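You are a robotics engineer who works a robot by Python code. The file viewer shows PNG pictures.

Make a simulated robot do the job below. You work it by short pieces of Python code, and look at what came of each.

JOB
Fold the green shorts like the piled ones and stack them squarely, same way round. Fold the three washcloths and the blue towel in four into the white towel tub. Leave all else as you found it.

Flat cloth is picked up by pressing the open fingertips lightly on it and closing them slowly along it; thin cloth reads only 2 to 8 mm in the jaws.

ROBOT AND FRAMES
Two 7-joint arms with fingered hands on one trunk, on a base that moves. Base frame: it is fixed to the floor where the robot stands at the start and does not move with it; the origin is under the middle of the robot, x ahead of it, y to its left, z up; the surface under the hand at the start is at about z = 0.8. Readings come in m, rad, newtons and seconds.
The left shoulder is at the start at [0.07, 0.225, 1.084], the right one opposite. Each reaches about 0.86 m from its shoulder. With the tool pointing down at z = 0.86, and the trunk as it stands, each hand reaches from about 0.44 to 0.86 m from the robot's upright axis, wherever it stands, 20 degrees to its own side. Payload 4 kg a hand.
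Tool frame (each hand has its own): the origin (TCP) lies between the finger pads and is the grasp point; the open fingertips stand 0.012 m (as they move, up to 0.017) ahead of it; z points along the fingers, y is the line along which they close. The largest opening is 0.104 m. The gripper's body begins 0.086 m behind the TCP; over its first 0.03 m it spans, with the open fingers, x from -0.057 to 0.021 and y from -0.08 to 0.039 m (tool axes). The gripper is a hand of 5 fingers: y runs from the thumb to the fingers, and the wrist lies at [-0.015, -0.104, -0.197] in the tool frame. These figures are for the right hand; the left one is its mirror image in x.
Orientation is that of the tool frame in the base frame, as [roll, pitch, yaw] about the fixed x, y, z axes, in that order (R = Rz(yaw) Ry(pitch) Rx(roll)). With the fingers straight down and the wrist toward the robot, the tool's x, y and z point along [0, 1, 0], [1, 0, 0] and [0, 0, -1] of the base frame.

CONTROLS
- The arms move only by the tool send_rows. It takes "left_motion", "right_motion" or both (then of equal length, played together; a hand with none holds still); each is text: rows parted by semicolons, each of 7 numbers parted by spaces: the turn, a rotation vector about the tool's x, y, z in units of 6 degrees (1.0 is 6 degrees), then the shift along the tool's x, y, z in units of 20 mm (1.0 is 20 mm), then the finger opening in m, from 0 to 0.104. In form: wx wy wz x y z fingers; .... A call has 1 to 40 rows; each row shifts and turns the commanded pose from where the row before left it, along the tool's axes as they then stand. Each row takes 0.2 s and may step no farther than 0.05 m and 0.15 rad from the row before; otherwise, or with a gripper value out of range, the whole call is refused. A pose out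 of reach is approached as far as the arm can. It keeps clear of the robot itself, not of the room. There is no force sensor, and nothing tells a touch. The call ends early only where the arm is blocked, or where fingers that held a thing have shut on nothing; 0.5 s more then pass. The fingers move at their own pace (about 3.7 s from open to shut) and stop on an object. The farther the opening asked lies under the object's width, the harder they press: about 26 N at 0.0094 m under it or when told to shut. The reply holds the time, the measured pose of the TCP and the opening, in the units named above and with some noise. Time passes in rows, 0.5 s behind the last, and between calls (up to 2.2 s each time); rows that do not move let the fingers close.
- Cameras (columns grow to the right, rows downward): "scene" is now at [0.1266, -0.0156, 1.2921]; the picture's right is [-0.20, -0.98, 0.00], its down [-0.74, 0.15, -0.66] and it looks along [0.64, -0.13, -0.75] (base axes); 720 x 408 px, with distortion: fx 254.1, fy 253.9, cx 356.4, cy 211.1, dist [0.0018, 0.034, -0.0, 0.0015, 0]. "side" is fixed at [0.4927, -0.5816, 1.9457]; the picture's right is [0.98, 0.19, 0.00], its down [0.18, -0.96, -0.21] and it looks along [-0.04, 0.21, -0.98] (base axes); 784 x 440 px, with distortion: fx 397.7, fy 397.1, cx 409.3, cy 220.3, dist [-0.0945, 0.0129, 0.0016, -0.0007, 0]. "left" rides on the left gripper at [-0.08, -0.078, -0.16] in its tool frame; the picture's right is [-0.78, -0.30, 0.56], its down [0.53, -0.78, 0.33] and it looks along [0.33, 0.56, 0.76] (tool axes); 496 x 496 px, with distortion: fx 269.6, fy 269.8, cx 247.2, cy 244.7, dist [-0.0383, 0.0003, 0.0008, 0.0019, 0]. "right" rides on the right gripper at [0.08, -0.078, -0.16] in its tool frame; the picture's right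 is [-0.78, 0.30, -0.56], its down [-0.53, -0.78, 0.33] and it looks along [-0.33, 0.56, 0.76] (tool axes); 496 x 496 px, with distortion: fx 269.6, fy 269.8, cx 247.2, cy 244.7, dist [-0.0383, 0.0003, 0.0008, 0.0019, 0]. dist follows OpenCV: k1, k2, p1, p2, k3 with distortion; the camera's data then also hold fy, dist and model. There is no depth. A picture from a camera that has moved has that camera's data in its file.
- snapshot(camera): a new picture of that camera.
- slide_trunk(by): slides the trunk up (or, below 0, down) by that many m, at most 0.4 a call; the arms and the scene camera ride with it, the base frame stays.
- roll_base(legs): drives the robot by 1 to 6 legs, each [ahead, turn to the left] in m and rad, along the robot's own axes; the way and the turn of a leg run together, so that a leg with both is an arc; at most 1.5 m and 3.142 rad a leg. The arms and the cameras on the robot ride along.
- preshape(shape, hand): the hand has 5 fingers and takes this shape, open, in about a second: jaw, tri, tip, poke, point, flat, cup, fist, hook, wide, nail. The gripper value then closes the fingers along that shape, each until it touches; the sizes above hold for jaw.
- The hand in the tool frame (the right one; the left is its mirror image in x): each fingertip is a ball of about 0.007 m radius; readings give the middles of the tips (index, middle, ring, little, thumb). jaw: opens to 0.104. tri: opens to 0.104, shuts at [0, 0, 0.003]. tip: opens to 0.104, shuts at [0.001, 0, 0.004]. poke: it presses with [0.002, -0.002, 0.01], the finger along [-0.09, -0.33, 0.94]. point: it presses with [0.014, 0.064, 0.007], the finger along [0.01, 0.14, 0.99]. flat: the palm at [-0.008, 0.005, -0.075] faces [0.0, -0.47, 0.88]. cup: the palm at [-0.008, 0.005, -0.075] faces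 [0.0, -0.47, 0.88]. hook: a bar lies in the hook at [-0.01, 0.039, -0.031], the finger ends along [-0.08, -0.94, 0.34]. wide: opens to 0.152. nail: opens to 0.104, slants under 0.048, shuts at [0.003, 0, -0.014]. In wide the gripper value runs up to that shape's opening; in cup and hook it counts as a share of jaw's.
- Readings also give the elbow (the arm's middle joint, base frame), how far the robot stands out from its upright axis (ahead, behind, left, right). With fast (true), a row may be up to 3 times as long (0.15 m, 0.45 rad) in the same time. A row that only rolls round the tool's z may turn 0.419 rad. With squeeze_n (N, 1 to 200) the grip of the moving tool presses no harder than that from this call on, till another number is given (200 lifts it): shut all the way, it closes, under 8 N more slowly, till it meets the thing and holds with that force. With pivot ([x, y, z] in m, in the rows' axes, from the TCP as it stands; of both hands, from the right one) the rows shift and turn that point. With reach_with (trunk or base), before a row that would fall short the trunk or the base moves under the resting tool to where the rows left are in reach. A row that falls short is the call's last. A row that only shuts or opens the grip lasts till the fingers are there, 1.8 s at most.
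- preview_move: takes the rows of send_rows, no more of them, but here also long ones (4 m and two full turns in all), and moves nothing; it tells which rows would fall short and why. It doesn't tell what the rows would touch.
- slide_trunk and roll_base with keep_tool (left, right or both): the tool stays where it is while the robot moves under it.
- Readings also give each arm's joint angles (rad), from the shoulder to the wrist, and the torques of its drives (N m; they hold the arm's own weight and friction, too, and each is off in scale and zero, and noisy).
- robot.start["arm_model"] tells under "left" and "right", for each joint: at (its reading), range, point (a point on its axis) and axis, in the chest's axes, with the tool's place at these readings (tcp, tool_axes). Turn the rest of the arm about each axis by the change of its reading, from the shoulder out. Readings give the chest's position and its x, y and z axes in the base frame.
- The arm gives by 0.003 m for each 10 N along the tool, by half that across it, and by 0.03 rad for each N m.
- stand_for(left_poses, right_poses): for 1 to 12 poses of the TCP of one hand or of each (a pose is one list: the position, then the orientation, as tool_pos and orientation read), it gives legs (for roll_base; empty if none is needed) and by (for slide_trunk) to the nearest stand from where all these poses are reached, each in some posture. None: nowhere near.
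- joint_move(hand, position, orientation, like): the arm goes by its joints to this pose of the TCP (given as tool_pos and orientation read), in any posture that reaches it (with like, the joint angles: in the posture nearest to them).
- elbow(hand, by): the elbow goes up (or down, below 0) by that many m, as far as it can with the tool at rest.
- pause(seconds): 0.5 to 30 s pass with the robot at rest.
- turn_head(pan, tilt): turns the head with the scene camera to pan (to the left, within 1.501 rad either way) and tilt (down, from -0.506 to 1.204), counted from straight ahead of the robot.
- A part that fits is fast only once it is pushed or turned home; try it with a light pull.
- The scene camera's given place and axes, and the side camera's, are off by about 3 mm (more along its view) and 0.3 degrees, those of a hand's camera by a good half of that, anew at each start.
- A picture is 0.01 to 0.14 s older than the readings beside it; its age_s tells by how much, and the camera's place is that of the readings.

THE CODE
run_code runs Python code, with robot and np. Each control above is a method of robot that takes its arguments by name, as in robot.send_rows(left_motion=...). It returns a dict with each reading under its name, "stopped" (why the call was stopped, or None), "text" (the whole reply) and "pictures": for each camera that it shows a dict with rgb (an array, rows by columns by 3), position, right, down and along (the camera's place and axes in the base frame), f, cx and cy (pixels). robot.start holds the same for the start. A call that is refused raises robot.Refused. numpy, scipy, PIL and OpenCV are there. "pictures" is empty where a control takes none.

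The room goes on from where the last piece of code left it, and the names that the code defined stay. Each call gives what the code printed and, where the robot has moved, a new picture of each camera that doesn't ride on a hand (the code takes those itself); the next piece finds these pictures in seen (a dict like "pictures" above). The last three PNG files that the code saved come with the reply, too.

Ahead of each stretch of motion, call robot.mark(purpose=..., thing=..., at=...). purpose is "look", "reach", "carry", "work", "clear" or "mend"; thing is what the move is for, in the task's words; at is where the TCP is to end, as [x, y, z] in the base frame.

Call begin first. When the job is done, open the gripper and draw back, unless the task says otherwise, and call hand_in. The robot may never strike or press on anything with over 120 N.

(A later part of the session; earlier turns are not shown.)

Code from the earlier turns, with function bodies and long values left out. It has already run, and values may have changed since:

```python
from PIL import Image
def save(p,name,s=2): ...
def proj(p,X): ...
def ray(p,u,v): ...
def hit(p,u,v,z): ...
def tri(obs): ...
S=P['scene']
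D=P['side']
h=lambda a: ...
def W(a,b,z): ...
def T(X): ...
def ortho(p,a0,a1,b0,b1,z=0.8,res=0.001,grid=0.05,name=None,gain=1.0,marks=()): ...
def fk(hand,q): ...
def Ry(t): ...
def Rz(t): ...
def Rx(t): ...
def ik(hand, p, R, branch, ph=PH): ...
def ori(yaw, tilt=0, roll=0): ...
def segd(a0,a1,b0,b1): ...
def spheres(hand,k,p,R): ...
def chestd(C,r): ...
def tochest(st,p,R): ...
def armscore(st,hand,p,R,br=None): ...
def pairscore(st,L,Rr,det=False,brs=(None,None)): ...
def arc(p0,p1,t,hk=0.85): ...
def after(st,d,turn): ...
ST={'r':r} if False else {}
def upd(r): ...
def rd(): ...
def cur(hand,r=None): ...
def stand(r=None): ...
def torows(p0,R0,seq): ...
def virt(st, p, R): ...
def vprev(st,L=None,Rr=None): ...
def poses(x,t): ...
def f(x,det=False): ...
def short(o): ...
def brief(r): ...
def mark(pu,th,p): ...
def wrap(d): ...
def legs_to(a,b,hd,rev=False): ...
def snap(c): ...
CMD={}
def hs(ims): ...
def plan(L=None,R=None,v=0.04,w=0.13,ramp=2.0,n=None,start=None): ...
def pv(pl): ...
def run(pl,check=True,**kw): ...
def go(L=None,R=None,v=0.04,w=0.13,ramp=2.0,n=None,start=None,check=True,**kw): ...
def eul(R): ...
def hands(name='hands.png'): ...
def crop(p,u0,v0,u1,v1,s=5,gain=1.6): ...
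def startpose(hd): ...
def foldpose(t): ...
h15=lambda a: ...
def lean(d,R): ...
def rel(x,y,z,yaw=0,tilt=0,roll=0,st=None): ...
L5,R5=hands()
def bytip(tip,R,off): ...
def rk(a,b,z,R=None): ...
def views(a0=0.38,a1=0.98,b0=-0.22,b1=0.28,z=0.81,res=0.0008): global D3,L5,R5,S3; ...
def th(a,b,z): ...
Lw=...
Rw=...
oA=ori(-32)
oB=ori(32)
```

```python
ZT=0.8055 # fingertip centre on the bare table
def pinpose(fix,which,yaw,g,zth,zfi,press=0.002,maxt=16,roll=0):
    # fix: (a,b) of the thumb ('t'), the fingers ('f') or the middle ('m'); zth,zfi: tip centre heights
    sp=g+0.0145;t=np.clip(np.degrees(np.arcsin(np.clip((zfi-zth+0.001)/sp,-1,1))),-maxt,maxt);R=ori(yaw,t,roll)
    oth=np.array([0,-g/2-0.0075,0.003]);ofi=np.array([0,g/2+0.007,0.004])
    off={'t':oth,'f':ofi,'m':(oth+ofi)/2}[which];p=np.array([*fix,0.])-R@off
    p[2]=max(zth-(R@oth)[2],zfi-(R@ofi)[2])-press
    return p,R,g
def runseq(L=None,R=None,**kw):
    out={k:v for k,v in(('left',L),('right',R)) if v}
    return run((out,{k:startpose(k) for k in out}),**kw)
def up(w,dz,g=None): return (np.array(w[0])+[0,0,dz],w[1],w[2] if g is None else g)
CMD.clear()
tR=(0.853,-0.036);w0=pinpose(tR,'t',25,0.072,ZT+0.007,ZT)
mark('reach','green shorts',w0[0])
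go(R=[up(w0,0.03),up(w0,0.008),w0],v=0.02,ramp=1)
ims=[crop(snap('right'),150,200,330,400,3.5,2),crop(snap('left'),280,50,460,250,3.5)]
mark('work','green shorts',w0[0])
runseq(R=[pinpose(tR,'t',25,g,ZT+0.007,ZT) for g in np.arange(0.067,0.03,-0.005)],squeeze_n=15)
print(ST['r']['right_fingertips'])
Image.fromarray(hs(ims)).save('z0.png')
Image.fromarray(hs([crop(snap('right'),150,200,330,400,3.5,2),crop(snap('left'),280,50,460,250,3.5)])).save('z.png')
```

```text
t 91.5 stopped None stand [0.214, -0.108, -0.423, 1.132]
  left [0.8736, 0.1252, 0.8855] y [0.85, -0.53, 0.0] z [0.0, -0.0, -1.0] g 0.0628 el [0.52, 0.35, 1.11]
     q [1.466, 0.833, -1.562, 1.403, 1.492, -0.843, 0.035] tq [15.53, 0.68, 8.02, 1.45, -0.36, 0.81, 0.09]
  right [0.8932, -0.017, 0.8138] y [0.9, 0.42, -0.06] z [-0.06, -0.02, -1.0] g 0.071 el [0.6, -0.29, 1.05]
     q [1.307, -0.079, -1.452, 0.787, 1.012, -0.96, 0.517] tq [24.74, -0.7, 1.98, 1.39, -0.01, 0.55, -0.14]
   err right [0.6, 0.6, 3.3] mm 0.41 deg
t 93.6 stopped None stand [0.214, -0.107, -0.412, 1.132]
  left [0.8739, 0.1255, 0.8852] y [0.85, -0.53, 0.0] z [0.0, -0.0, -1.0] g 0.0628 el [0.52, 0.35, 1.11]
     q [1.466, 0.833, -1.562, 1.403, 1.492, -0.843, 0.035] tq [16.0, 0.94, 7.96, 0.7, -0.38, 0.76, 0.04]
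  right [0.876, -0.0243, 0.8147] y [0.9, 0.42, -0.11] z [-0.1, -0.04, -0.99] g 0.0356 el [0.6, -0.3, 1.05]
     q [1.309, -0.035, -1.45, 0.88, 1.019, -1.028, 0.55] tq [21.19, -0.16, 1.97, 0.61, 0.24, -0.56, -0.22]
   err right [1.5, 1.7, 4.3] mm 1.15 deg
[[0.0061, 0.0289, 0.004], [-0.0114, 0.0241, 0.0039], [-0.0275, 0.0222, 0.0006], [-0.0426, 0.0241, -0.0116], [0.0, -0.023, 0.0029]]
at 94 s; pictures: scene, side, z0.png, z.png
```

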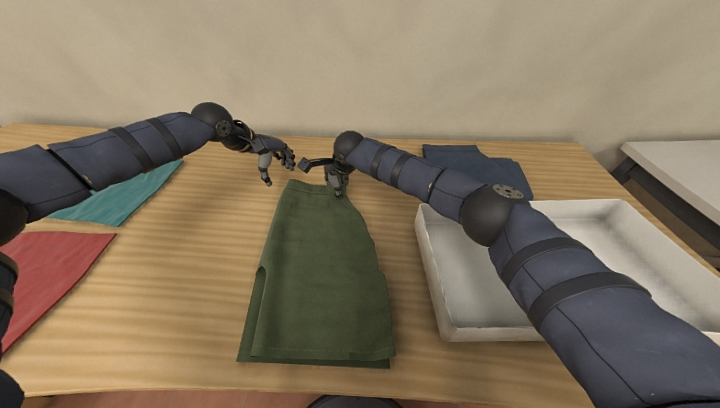

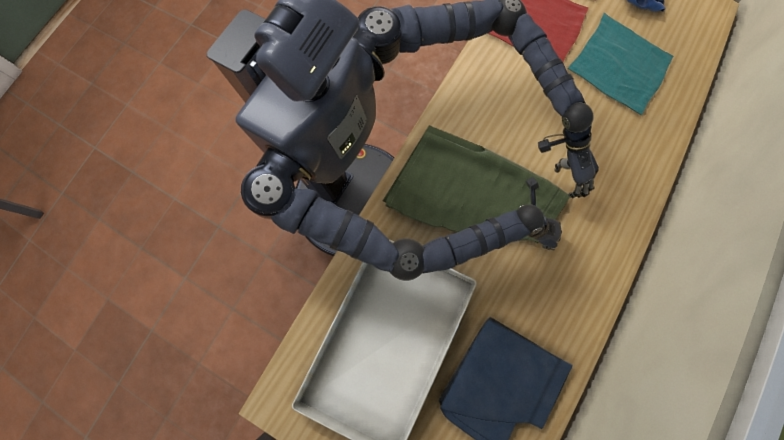

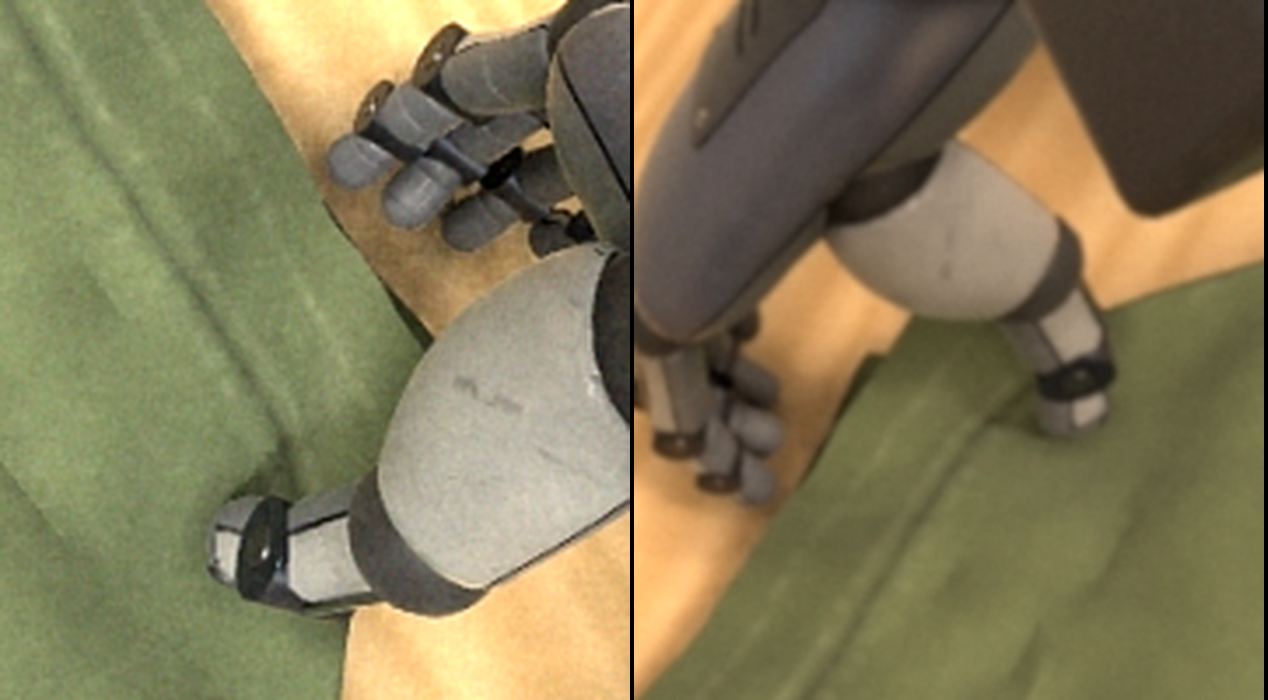

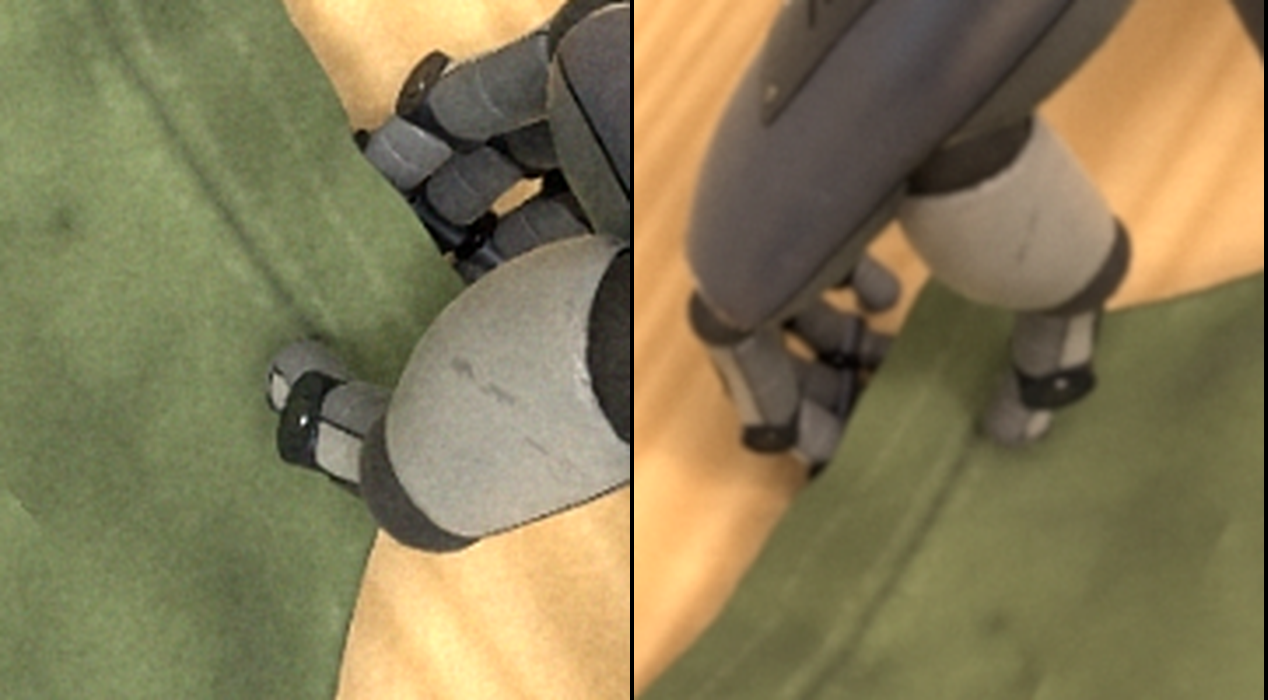

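```python
seq=[pinpose(tR,'t',25,g,ZT+0.007,ZT,press=0.0,maxt=12) for g in(0.027,0.022,0.017)]
last=pinpose(tR,'t',25,0.01,ZT+0.007,ZT,press=-0.001,maxt=12)
seq+=[(last[0],last[1],0.0)]*2
runseq(R=seq);print(ST['r']['right_fingertips'])
Image.fromarray(hs([crop(snap('right'),150,200,330,400,3.5,2),crop(snap('left'),280,50,460,250,3.5)])).save('z.png')
```

```text
t 95.4 stopped None stand [0.215, -0.107, -0.41, 1.132]
  left [0.8743, 0.1258, 0.8849] y [0.85, -0.53, 0.0] z [0.0, -0.0, -1.0] g 0.0628 el [0.52, 0.35, 1.11]
     q [1.466, 0.833, -1.562, 1.403, 1.492, -0.845, 0.035] tq [16.41, 0.7, 8.56, 1.06, -0.3, 0.85, 0.15]
  right [0.8649, -0.0302, 0.8141] y [0.89, 0.41, -0.2] z [-0.18, -0.09, -0.98] g 0.0148 el [0.6, -0.29, 1.05]
     q [1.319, -0.063, -1.436, 0.829, 1.08, -1.117, 0.497] tq [27.72, -0.45, 3.42, 1.82, -0.02, 0.37, -0.12]
   err right [0.3, 0.4, 0.3] mm 0.31 deg
[[0.0058, 0.0155, 0.0026], [-0.0111, 0.0135, 0.0042], [-0.0274, 0.0119, 0.001], [-0.042, 0.0134, -0.0121], [0.0015, -0.0048, -0.0003]]
at 95 s; pictures: scene, side, z.png
```

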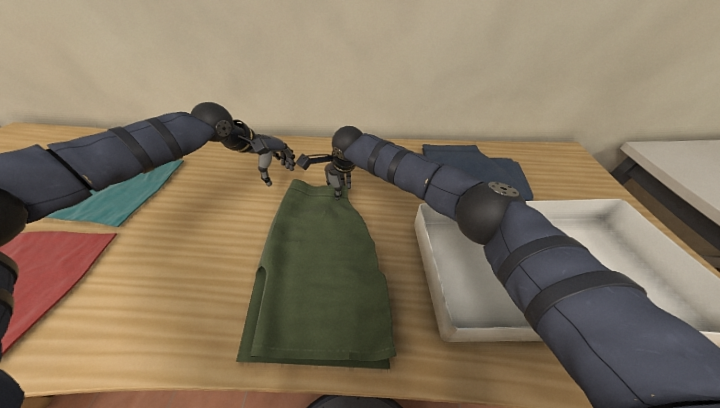

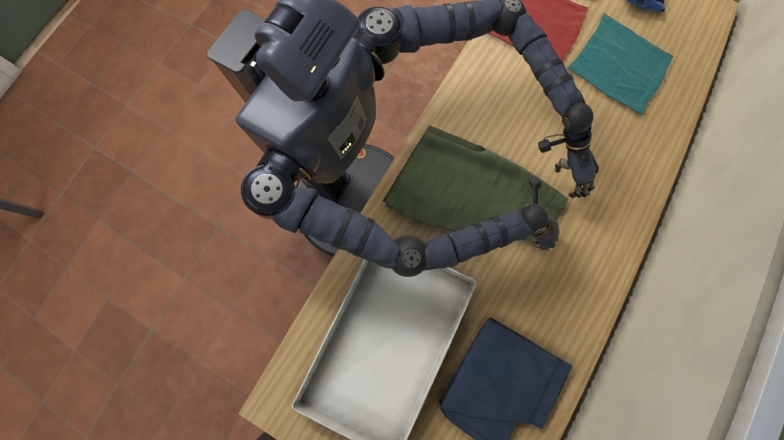

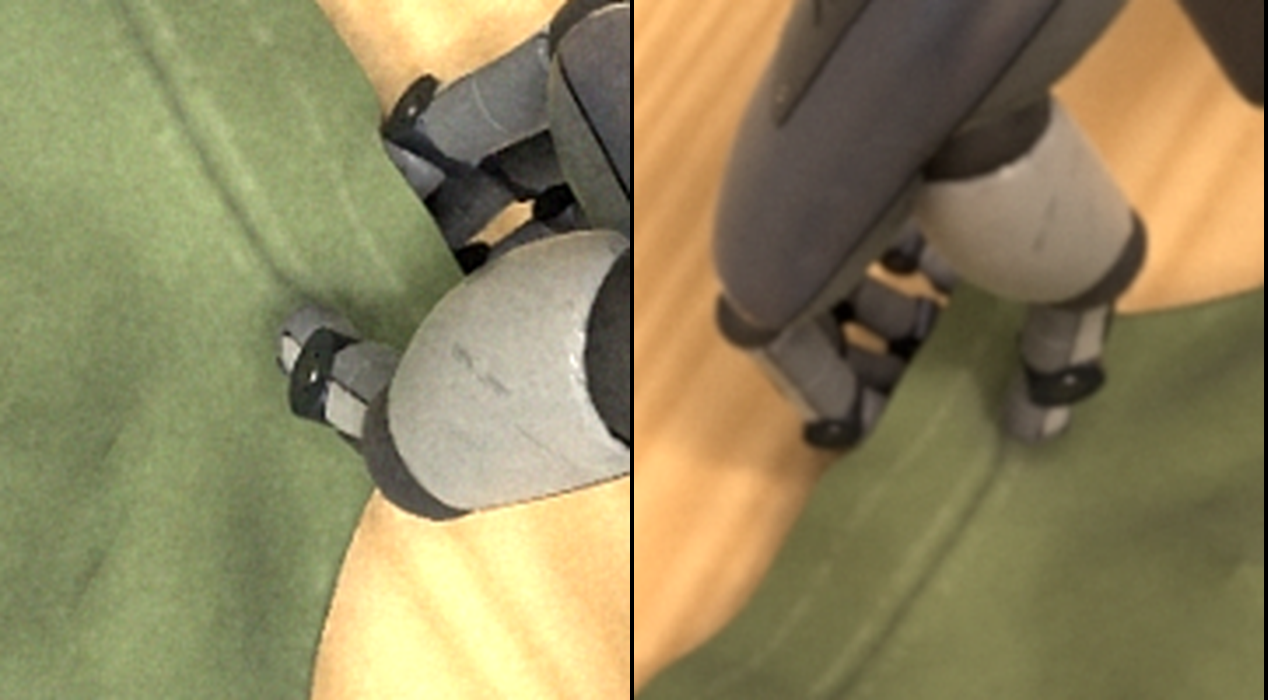

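```python
L5=snap('left');R5=snap('right');D3=snap('side')
Image.fromarray(hs([ortho(L5,0.75,1.0,-0.05,0.2,z=0.815,res=0.0005,gain=1.4),ortho(R5,0.75,1.0,-0.05,0.2,z=0.815,res=0.0005,gain=1.6),ortho(D3,0.75,1.0,-0.05,0.2,z=0.815,res=0.0005,gain=1.4)])).save('o2.png')
```

```text
at 95 s; pictures: o2.png
```

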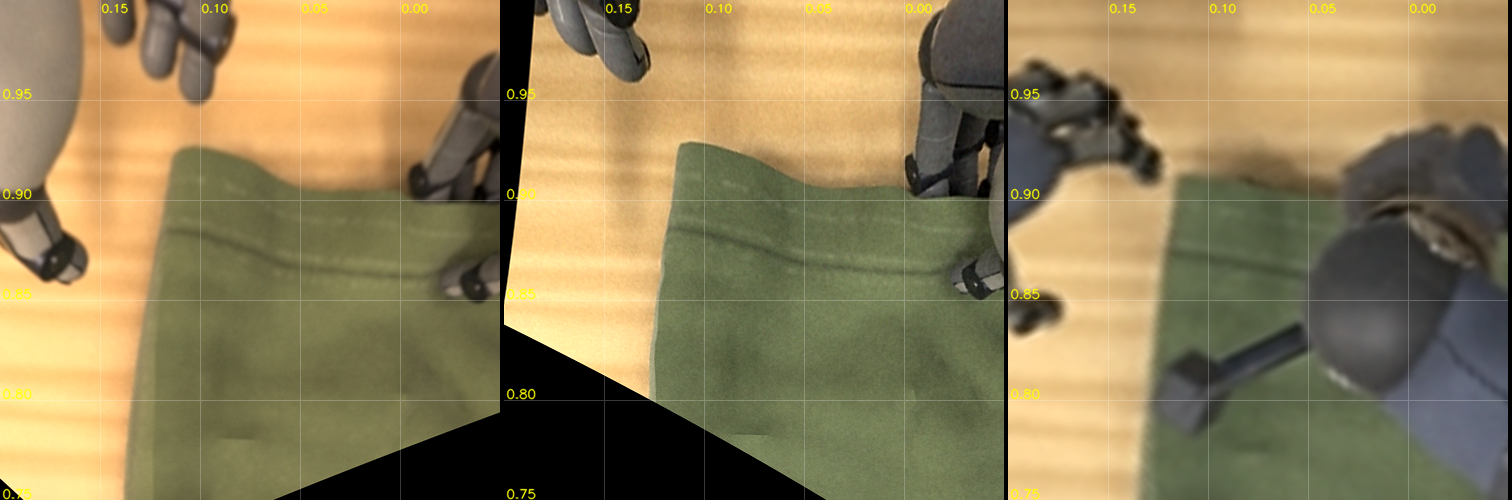

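```python
tL=(0.855,0.108);w0=pinpose(tL,'t',-35,0.078,ZT+0.007,ZT,press=0.001)
pr=CMD['right'][0]
mark('reach','green shorts',w0[0])
go(L=[up(w0,0.04),up(w0,0.008),w0],R=[(pr+[0,0,0.005],ori(29,5),0),(pr+[0,0,0.007],ori(30,8),0),(pr+[0,0,0.007],ori(30,8),0)],v=0.02,ramp=1)
mark('work','green shorts',w0[0])
seq=[pinpose(tL,'t',-35,g,ZT+0.007,ZT,press=0.0005,maxt=12) for g in np.arange(0.072,0.015,-0.005)]
last=pinpose(tL,'t',-35,0.01,ZT+0.007,ZT,press=-0.001,maxt=12)
runseq(L=seq+[(last[0],last[1],0.0)]*2,squeeze_n=15);print(ST['r']['left_fingertips'])
L5,R5=hands()
```

```text
t 97.2 stopped None stand [0.215, -0.107, -0.41, 1.132]
  left [0.8939, 0.0802, 0.8141] y [0.82, -0.57, -0.06] z [-0.05, 0.04, -1.0] g 0.0782 el [0.56, 0.29, 1.07]
     q [1.358, 0.63, -1.566, 1.187, 1.48, -0.812, -0.052] tq [15.32, 1.04, 5.89, 1.73, -0.58, 0.45, 0.07]
  right [0.8639, -0.0306, 0.8213] y [0.86, 0.5, 0.14] z [0.12, 0.07, -0.99] g 0.0114 el [0.6, -0.37, 1.03]
     q [1.258, 0.171, -1.496, 1.257, 0.761, -0.862, 0.764] tq [28.53, -0.52, 5.04, 1.66, -0.22, 0.9, -0.12]
   err left [0.8, -1.1, 2.6] mm 0.43 deg
   err right [-0.8, -0.1, 0.5] mm 0.23 deg
t 100.5 stopped None stand [0.215, -0.108, -0.417, 1.133]
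  left [0.8657, 0.0988, 0.8149] y [0.8, -0.56, -0.21] z [-0.17, 0.12, -0.98] g 0.0156 el [0.56, 0.3, 1.09]
     q [1.405, 0.649, -1.616, 1.216, 1.513, -0.951, -0.037] tq [15.11, 1.72, 5.6, 0.24, -0.62, -0.16, -0.12]
  right [0.8641, -0.0305, 0.8213] y [0.86, 0.5, 0.14] z [0.12, 0.07, -0.99] g 0.0104 el [0.6, -0.37, 1.03]
     q [1.257, 0.169, -1.497, 1.255, 0.759, -0.859, 0.764] tq [28.4, 1.28, 4.8, 0.62, -0.39, 0.55, -0.09]
   err left [0.1, -1.8, 1.1] mm 0.2 deg
[[-0.0059, 0.0137, 0.0035], [0.0105, 0.0148, 0.003], [0.0271, 0.0118, 0.0001], [0.0428, 0.0139, -0.0121], [-0.0029, -0.0033, -0.001]]
at 101 s; pictures: scene, side, hands.png
```

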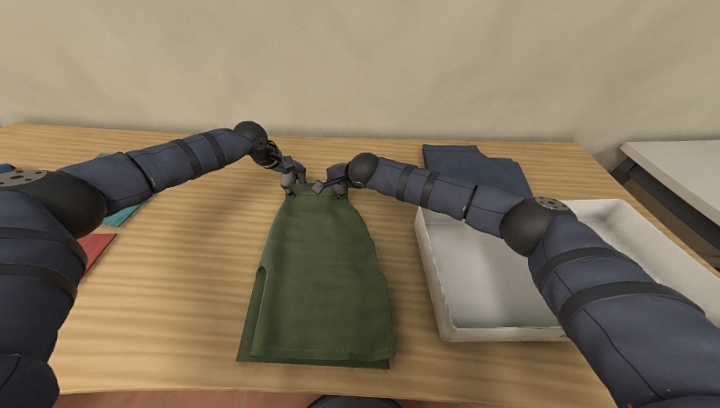

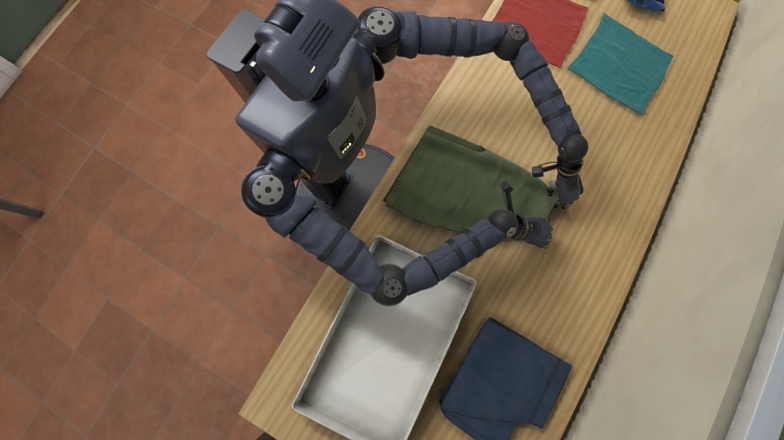

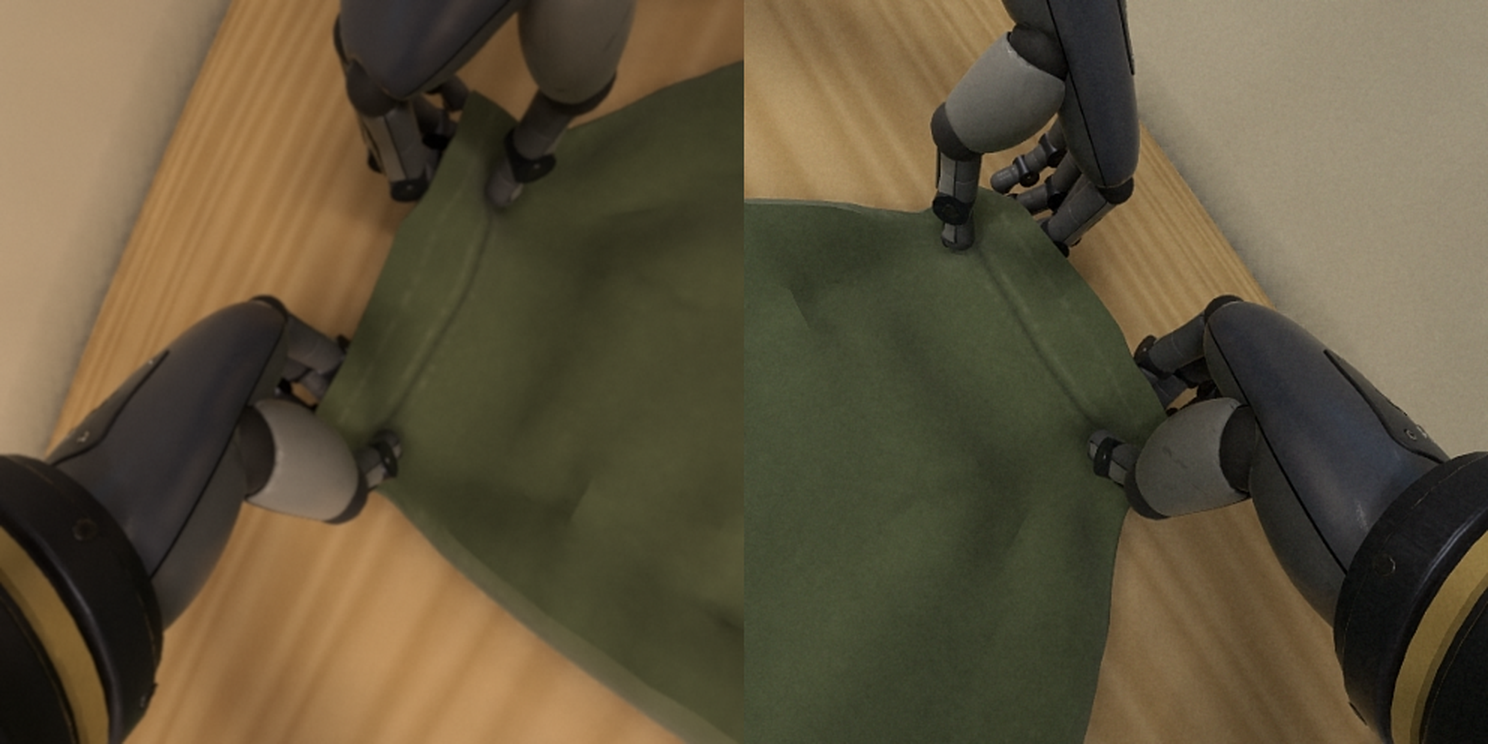

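```python
def both(a,b,z,tilt,sp=0.134,g=0,yl=-30,yr=30):
    return ((a,b+sp/2,z),ori(yl,tilt),g),((a,b-sp/2,z),ori(yr,tilt),g)
def goB(ws,**kw): return go(L=[w[0] for w in ws],R=[w[1] for w in ws],**kw)
mark('work','green shorts',(0.81,0.10,0.95))
goB([both(0.86,0.035,0.85,5),both(0.81,0.035,0.95,15)],v=0.03)
L5,R5=hands();S3=snap('scene');D3=snap('side')
Image.fromarray(hs([crop(S3,200,80,440,390,2.5,1.3),crop(D3,370,80,620,300,3.5,1.3)])).save('z.png')
```

```text
t 102.8 stopped None stand [0.215, -0.107, -0.412, 1.132]
  left [0.8102, 0.0997, 0.9486] y [0.84, -0.49, 0.25] z [0.22, -0.13, -0.97] g 0.0094 el [0.46, 0.4, 1.12]
     q [1.473, 1.089, -1.508, 1.894, 1.173, -0.712, 0.447] tq [13.64, 3.17, 8.73, -0.03, -0.92, 0.52, -0.01]
  right [0.8099, -0.0318, 0.9497] y [0.83, 0.49, 0.26] z [0.23, 0.13, -0.97] g 0.0084 el [0.6, -0.42, 1.08]
     q [1.403, 0.312, -1.424, 1.689, 0.71, -1.089, 0.967] tq [27.15, 2.68, 5.58, 0.05, -0.56, 0.26, -0.15]
   err left [0.2, -2.3, -1.4] mm 0.33 deg
   err right [-0.1, 0.2, -0.3] mm 0.21 deg
at 103 s; pictures: scene, side, hands.png, z.png
```

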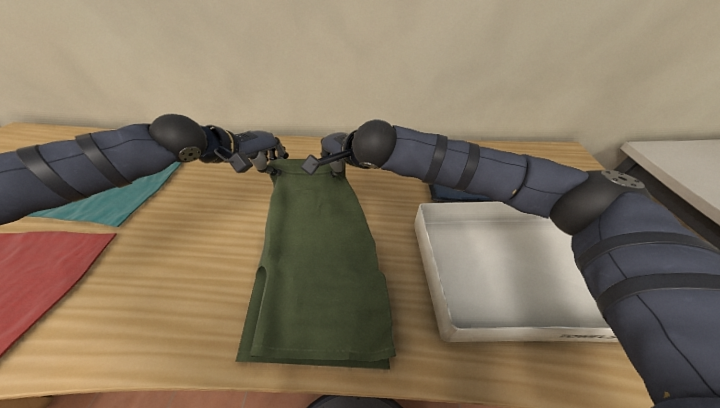

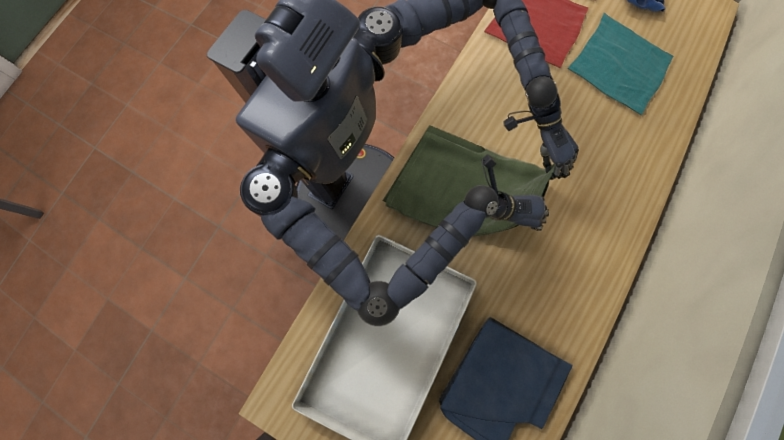

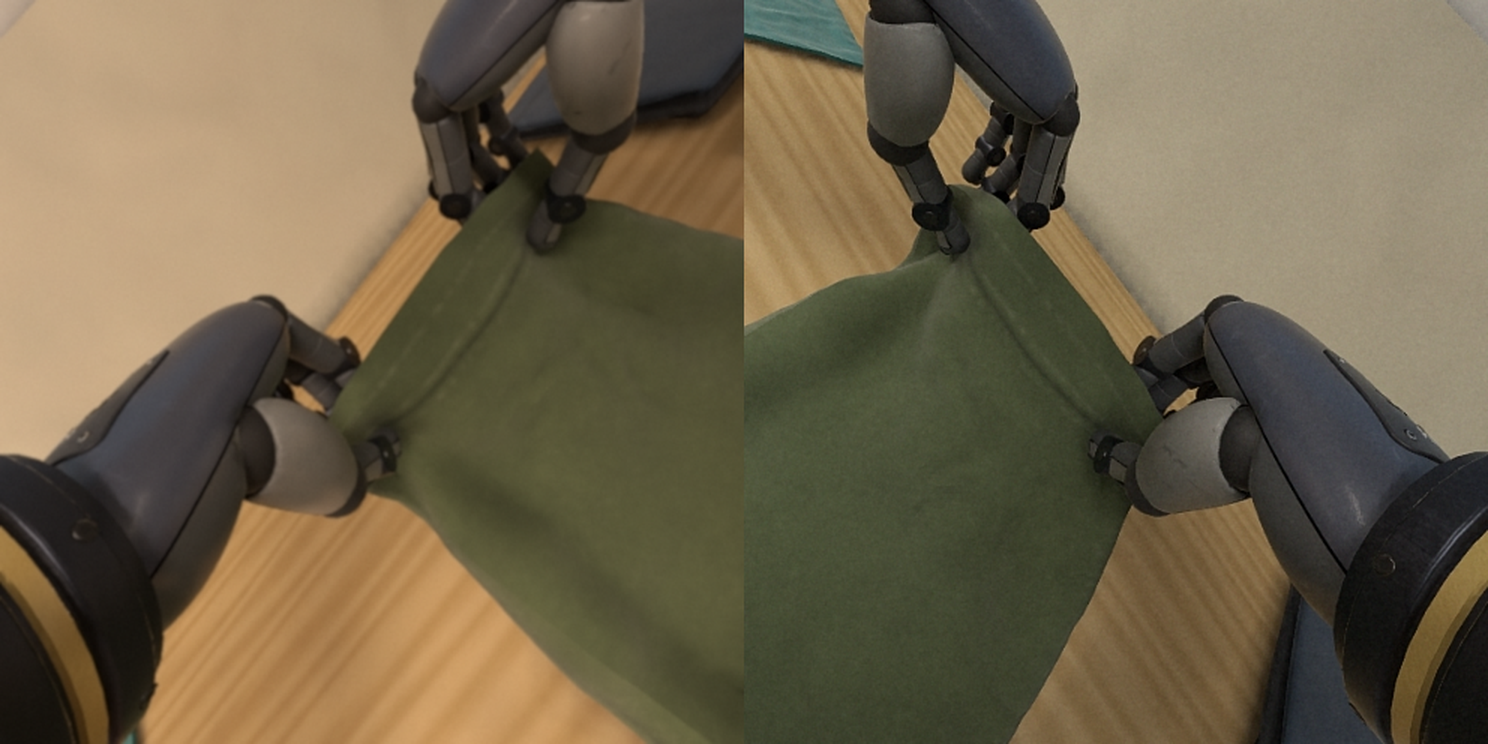

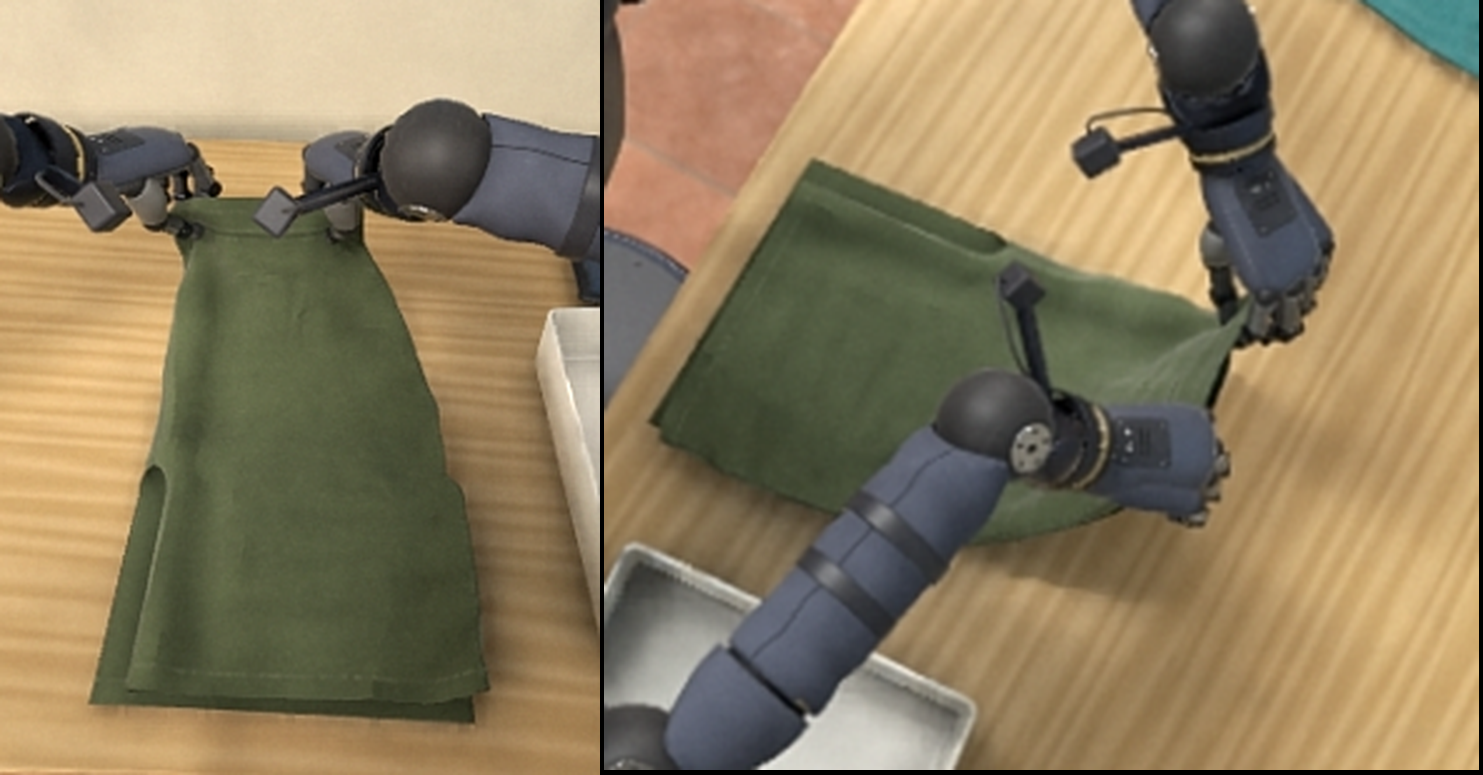

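```python
Image.fromarray(hs([crop(L5,320,10,496,110,5,1.8),crop(S,460,90,600,160,5,1.8)])).save('z.png')
Image.fromarray(crop(D,430,305,590,440,6,2)).save('z2.png')
print(np.round(T(L5['position']),3))
```

```text
[0.67  0.09  1.084]
at 103 s; pictures: z.png, z2.png
```

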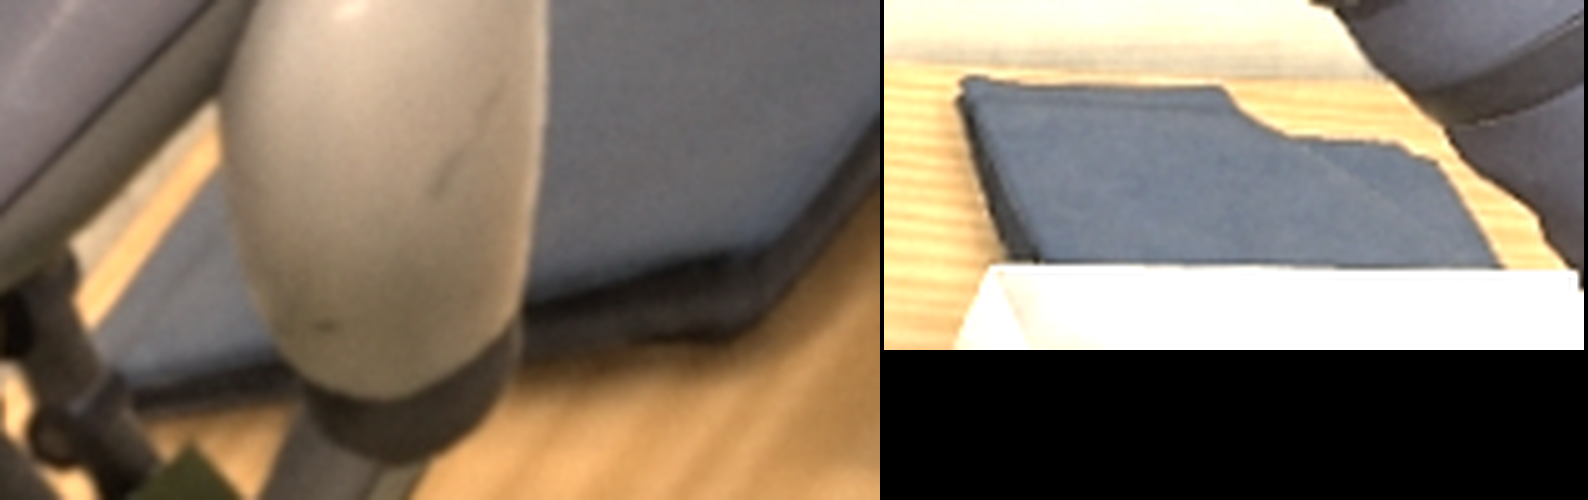

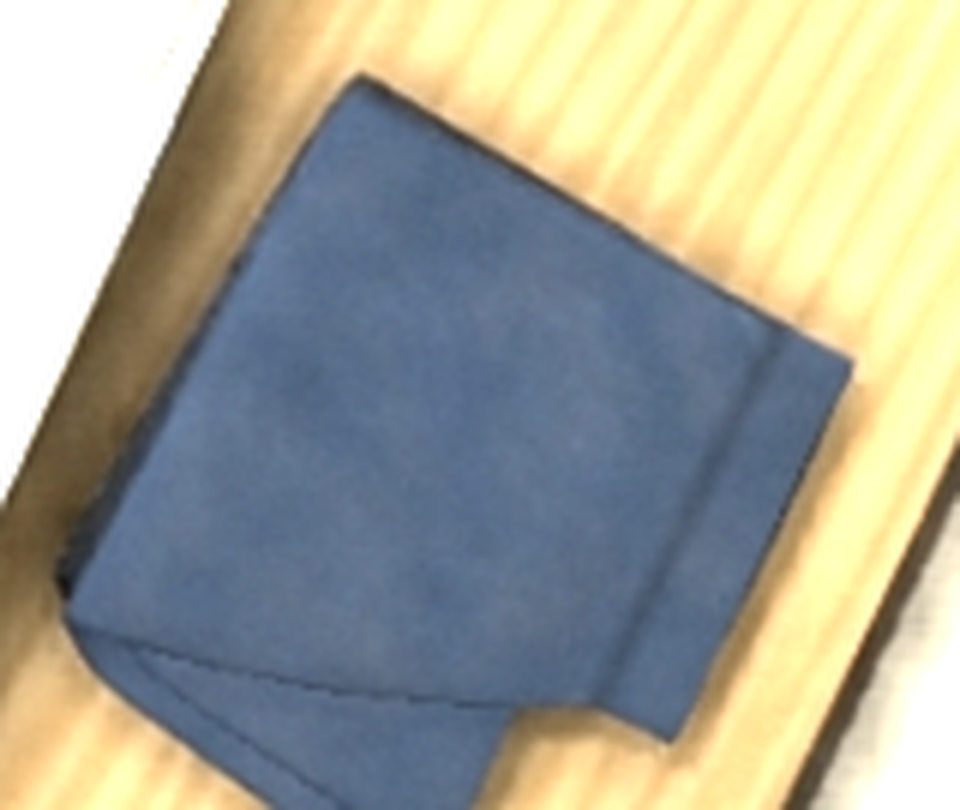

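```python
cz=lambda u0,v0,s,x,y:(u0+(x+.5)/s-.5,v0+(y+.5)/s-.5)
for nm,obs in(('far-left',[(D,*cz(430,305,6,853,362)),(S,*cz(460,90,5,968-884,77))]),('waist-right',[(D,*cz(430,305,6,671,744)),(S,*cz(460,90,5,1222-884,88))]),
  ('near-left',[(D,*cz(430,305,6,357,82)),(L5,*cz(320,10,5,760,250))]),('near-left bottom',[(D,*cz(430,305,6,363,73)),(L5,*cz(320,10,5,735,340))]),('leg notch',[(D,*cz(430,305,6,517,710)),(S,*cz(460,90,5,1292-884,138))])):
    X,e=tri(obs);print(nm,T(X).round(3),e)
print(T(hit(S,*cz(460,90,5,1440-884,160),0.82)).round(3),T(hit(S,*cz(460,90,5,1398-884,143),0.82)).round(3))
# lay-down poses from the pile stand
stP=(0.29,-0.385,0,1.19)
seqs=[both(1.07,-0.39,1.33,40),both(1.0,-0.39,1.23,35),both(0.87,-0.39,1.1,25),both(0.95,-0.39,1.03,18),both(1.04,-0.39,0.93,10),both(1.075,-0.39,0.85,0),both(1.1,-0.39,0.85,10)]
for st in(stP,(0.29,-0.385,0,1.13),(0.31,-0.385,0,1.19),(0.31,-0.385,0,1.25)):
    print(st,[round(float(pairscore(st,w[0][:2],w[1][:2])),3) for w in seqs],short(vprev(st,[w[0][:2] for w in seqs],[w[1][:2] for w in seqs])))
```

```text
far-left [ 1.128 -0.31   0.817] [array([ 0.7, -0.5]), array([0.5, 0.3])]
waist-right [ 1.132 -0.497  0.814] [array([ 1.8, -1.1]), array([1.5, 0.6])]
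near-left [ 0.865 -0.311  0.825] [array([0.6, 0.1]), array([ 1.5, -0.3])]
near-left bottom [ 0.87  -0.305  0.804] [array([0.8, 0.1]), array([ 2. , -0.3])]
leg notch [ 1.061 -0.52   0.814] [array([ 0.8, -0.5]), array([0.7, 0.3])]
[ 1.029 -0.596  0.82 ] [ 1.05  -0.578  0.82 ]
(0.29, -0.385, 0, 1.19) [0.076, 0.084, 0.074, 0.059, 0.04, -1.0, -1.0] lrow 6, 7 (row 6: the arm is stretched; short by 0.015 m and 0.035 rad;/rrow 6, 7 (row 6: the arm is stretched; short by 0.014 m and 0.035 rad;
(0.29, -0.385, 0, 1.13) [0.058, 0.084, 0.074, 0.059, 0.04, -1.0, -1.0] OK
(0.31, -0.385, 0, 1.19) [0.083, 0.084, 0.074, 0.059, 0.04, 0.007, 0.008] OK
(0.31, -0.385, 0, 1.25) [0.086, 0.084, 0.074, 0.059, 0.04, -1.0, -1.0] lrow 6, 7 (row 6: the arm is stretched; short by 0.011 m and 0.017 rad;/rrow 6, 7 (row 6: the arm is stretched; short by 0.01 m and 0.017 rad;
at 103 s; pictures: scene, side
```

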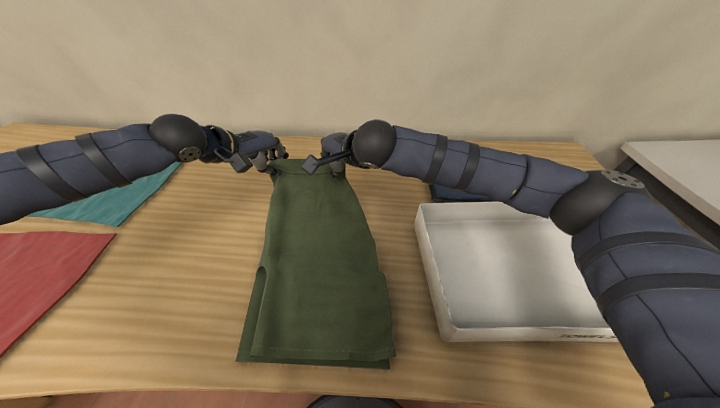

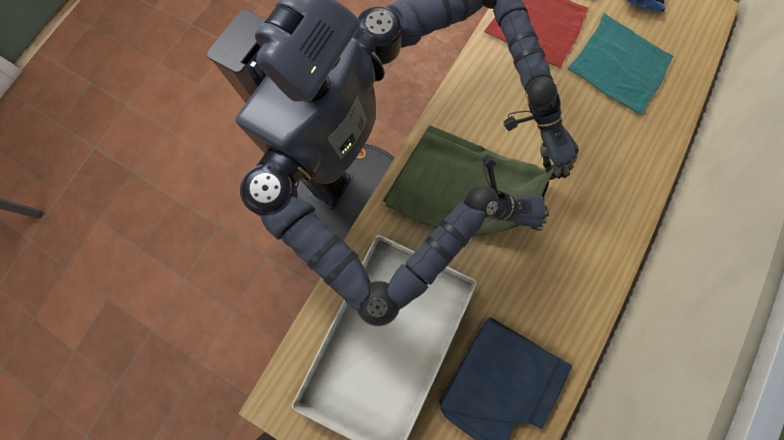

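```python
ws=[both(0.75,0.02,1.08,25),both(0.72,-0.02,1.24,35),both(0.76,-0.09,1.37,40)]
mark('carry','green shorts',(1.075,-0.337,0.85))
goB(ws,v=0.04,ramp=3)
L5,R5=hands();S3=snap('scene');D3=snap('side')
```

```text
t 106.3 stopped None stand [0.215, -0.107, -0.412, 1.132]
  left [0.7615, -0.0255, 1.3678] y [0.67, -0.39, 0.63] z [0.55, -0.32, -0.77] g 0.0094 el [0.51, 0.32, 1.27]
     q [2.094, 0.737, -1.175, 1.738, 1.339, -1.117, 0.679] tq [12.72, 0.31, 6.83, -2.68, -1.49, 0.77, 0.1]
  right [0.7596, -0.1565, 1.3686] y [0.67, 0.39, 0.64] z [0.55, 0.32, -0.77] g 0.0084 el [0.55, -0.5, 1.24]
     q [1.918, 0.559, -0.922, 1.724, 1.155, -1.293, 0.686] tq [22.41, 2.33, 4.95, -3.24, -0.95, 0.98, -0.11]
   err left [1.5, -2.5, -2.2] mm 0.77 deg
   err right [-0.4, 0.5, -1.4] mm 0.35 deg
at 107 s; pictures: scene, side, hands.png
```

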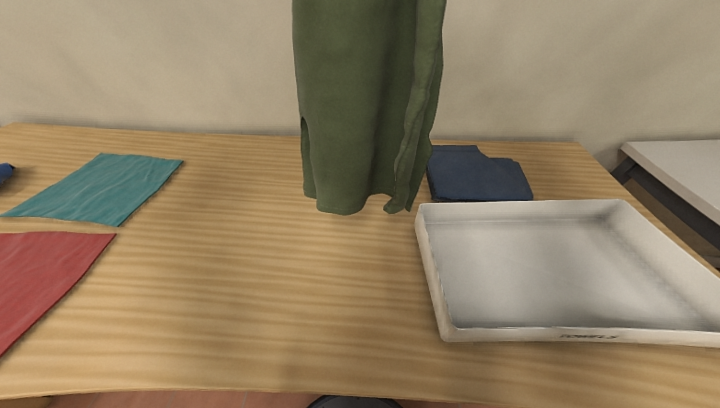

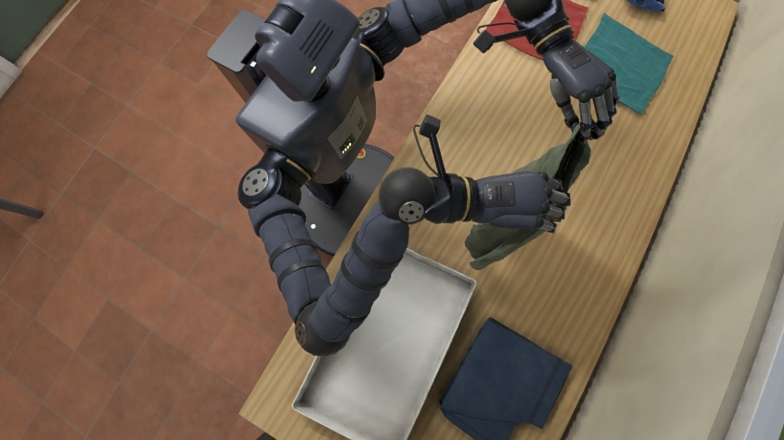

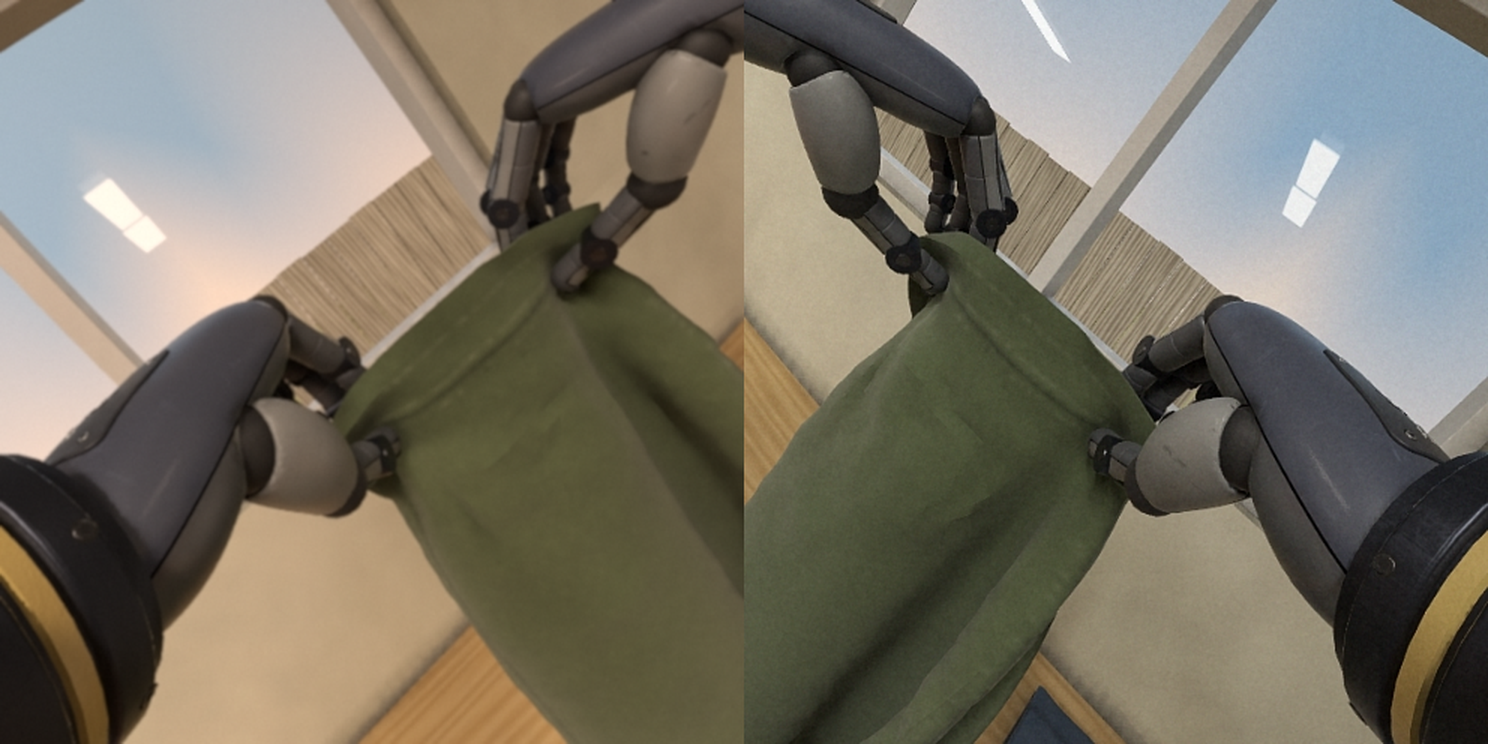

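```python
Image.fromarray(hs([crop(S3,270,0,470,230,3.5,1.6),crop(D3,440,100,620,290,4,1.6)])).save('z.png')
```

```text
at 107 s; pictures: z.png
```

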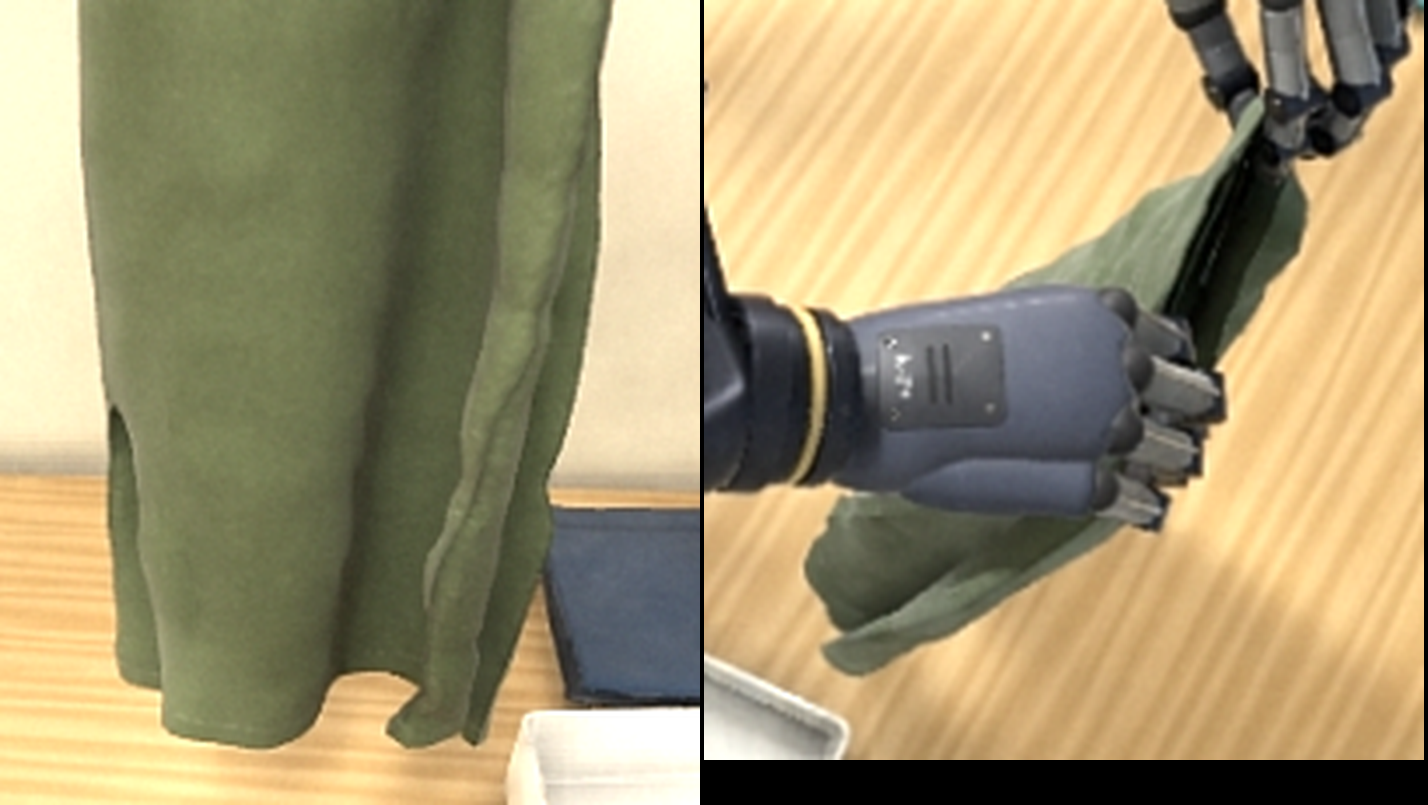

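```python
lg=legs_to(0.30,-0.40,0);print(np.round(lg,3))
mark('carry','green shorts',(1.075,-0.337,0.85))
brief(robot.roll_base(legs=lg));CMD.clear()
def pair(a,b,z,tilt,roll=0,yaw=0,sp=0.134,g=0,yl=-30,yr=30):
    # roll>0 lowers the right hand; yaw>0 turns the pair to the left
    Q=Rz(np.radians(yaw))@Rx(np.radians(roll));c=np.array([a,b,z]);d=Q@np.array([0,sp/2,0])
    return (c+d,Q@ori(yl,tilt),g),(c-d,Q@ori(yr,tilt),g)
goB([pair(1.0,-0.43,1.33,38,9)],v=0.035,ramp=3)
L5,R5=hands();S3=snap('scene');D3=snap('side')
Image.fromarray(hs([crop(S3,270,0,470,230,3.5,1.6),crop(D3,420,240,660,440,3.5,1.6)])).save('z.png')
```

```text
[[ 0.    -1.282]
 [ 0.305  0.   ]
 [ 0.     1.289]]
t 115.8 stopped None stand [0.293, -0.406, -1.46, 1.132]
  left [0.8405, -0.3331, 1.3686] y [0.66, -0.4, 0.64] z [0.55, -0.33, -0.77] g 0.0092 el [0.59, 0.02, 1.27]
     q [2.093, 0.74, -1.169, 1.742, 1.337, -1.117, 0.681] tq [13.3, -1.11, 7.08, -3.05, -1.48, 0.68, 0.06]
  right [0.8361, -0.465, 1.3689] y [0.67, 0.37, 0.64] z [0.56, 0.31, -0.77] g 0.0076 el [0.62, -0.8, 1.24]
     q [1.918, 0.559, -0.92, 1.726, 1.154, -1.295, 0.688] tq [22.05, 2.32, 5.12, -3.23, -0.81, 1.02, -0.15]
t 118.0 stopped None stand [0.293, -0.405, -1.496, 1.132]
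  left [1.0006, -0.3645, 1.339] y [0.68, -0.49, 0.54] z [0.53, -0.18, -0.83] g 0.009 el [0.65, -0.08, 1.27]
     q [2.014, 0.384, -1.267, 1.101, 1.333, -1.004, 0.232] tq [18.47, 1.56, 6.26, -1.16, -1.42, 1.17, 0.08]
  right [0.9997, -0.4952, 1.3183] y [0.68, 0.3, 0.67] z [0.53, 0.42, -0.73] g 0.0076 el [0.65, -0.77, 1.19]
     q [1.709, 0.459, -0.901, 1.264, 1.185, -0.941, 0.342] tq [28.21, 2.69, 4.8, -0.71, -0.53, 1.36, -0.2]
   err left [0.6, -0.7, -1.5] mm 0.34 deg
   err right [-0.3, 1.0, -1.2] mm 0.36 deg
at 119 s; pictures: scene, side, hands.png, z.png
```

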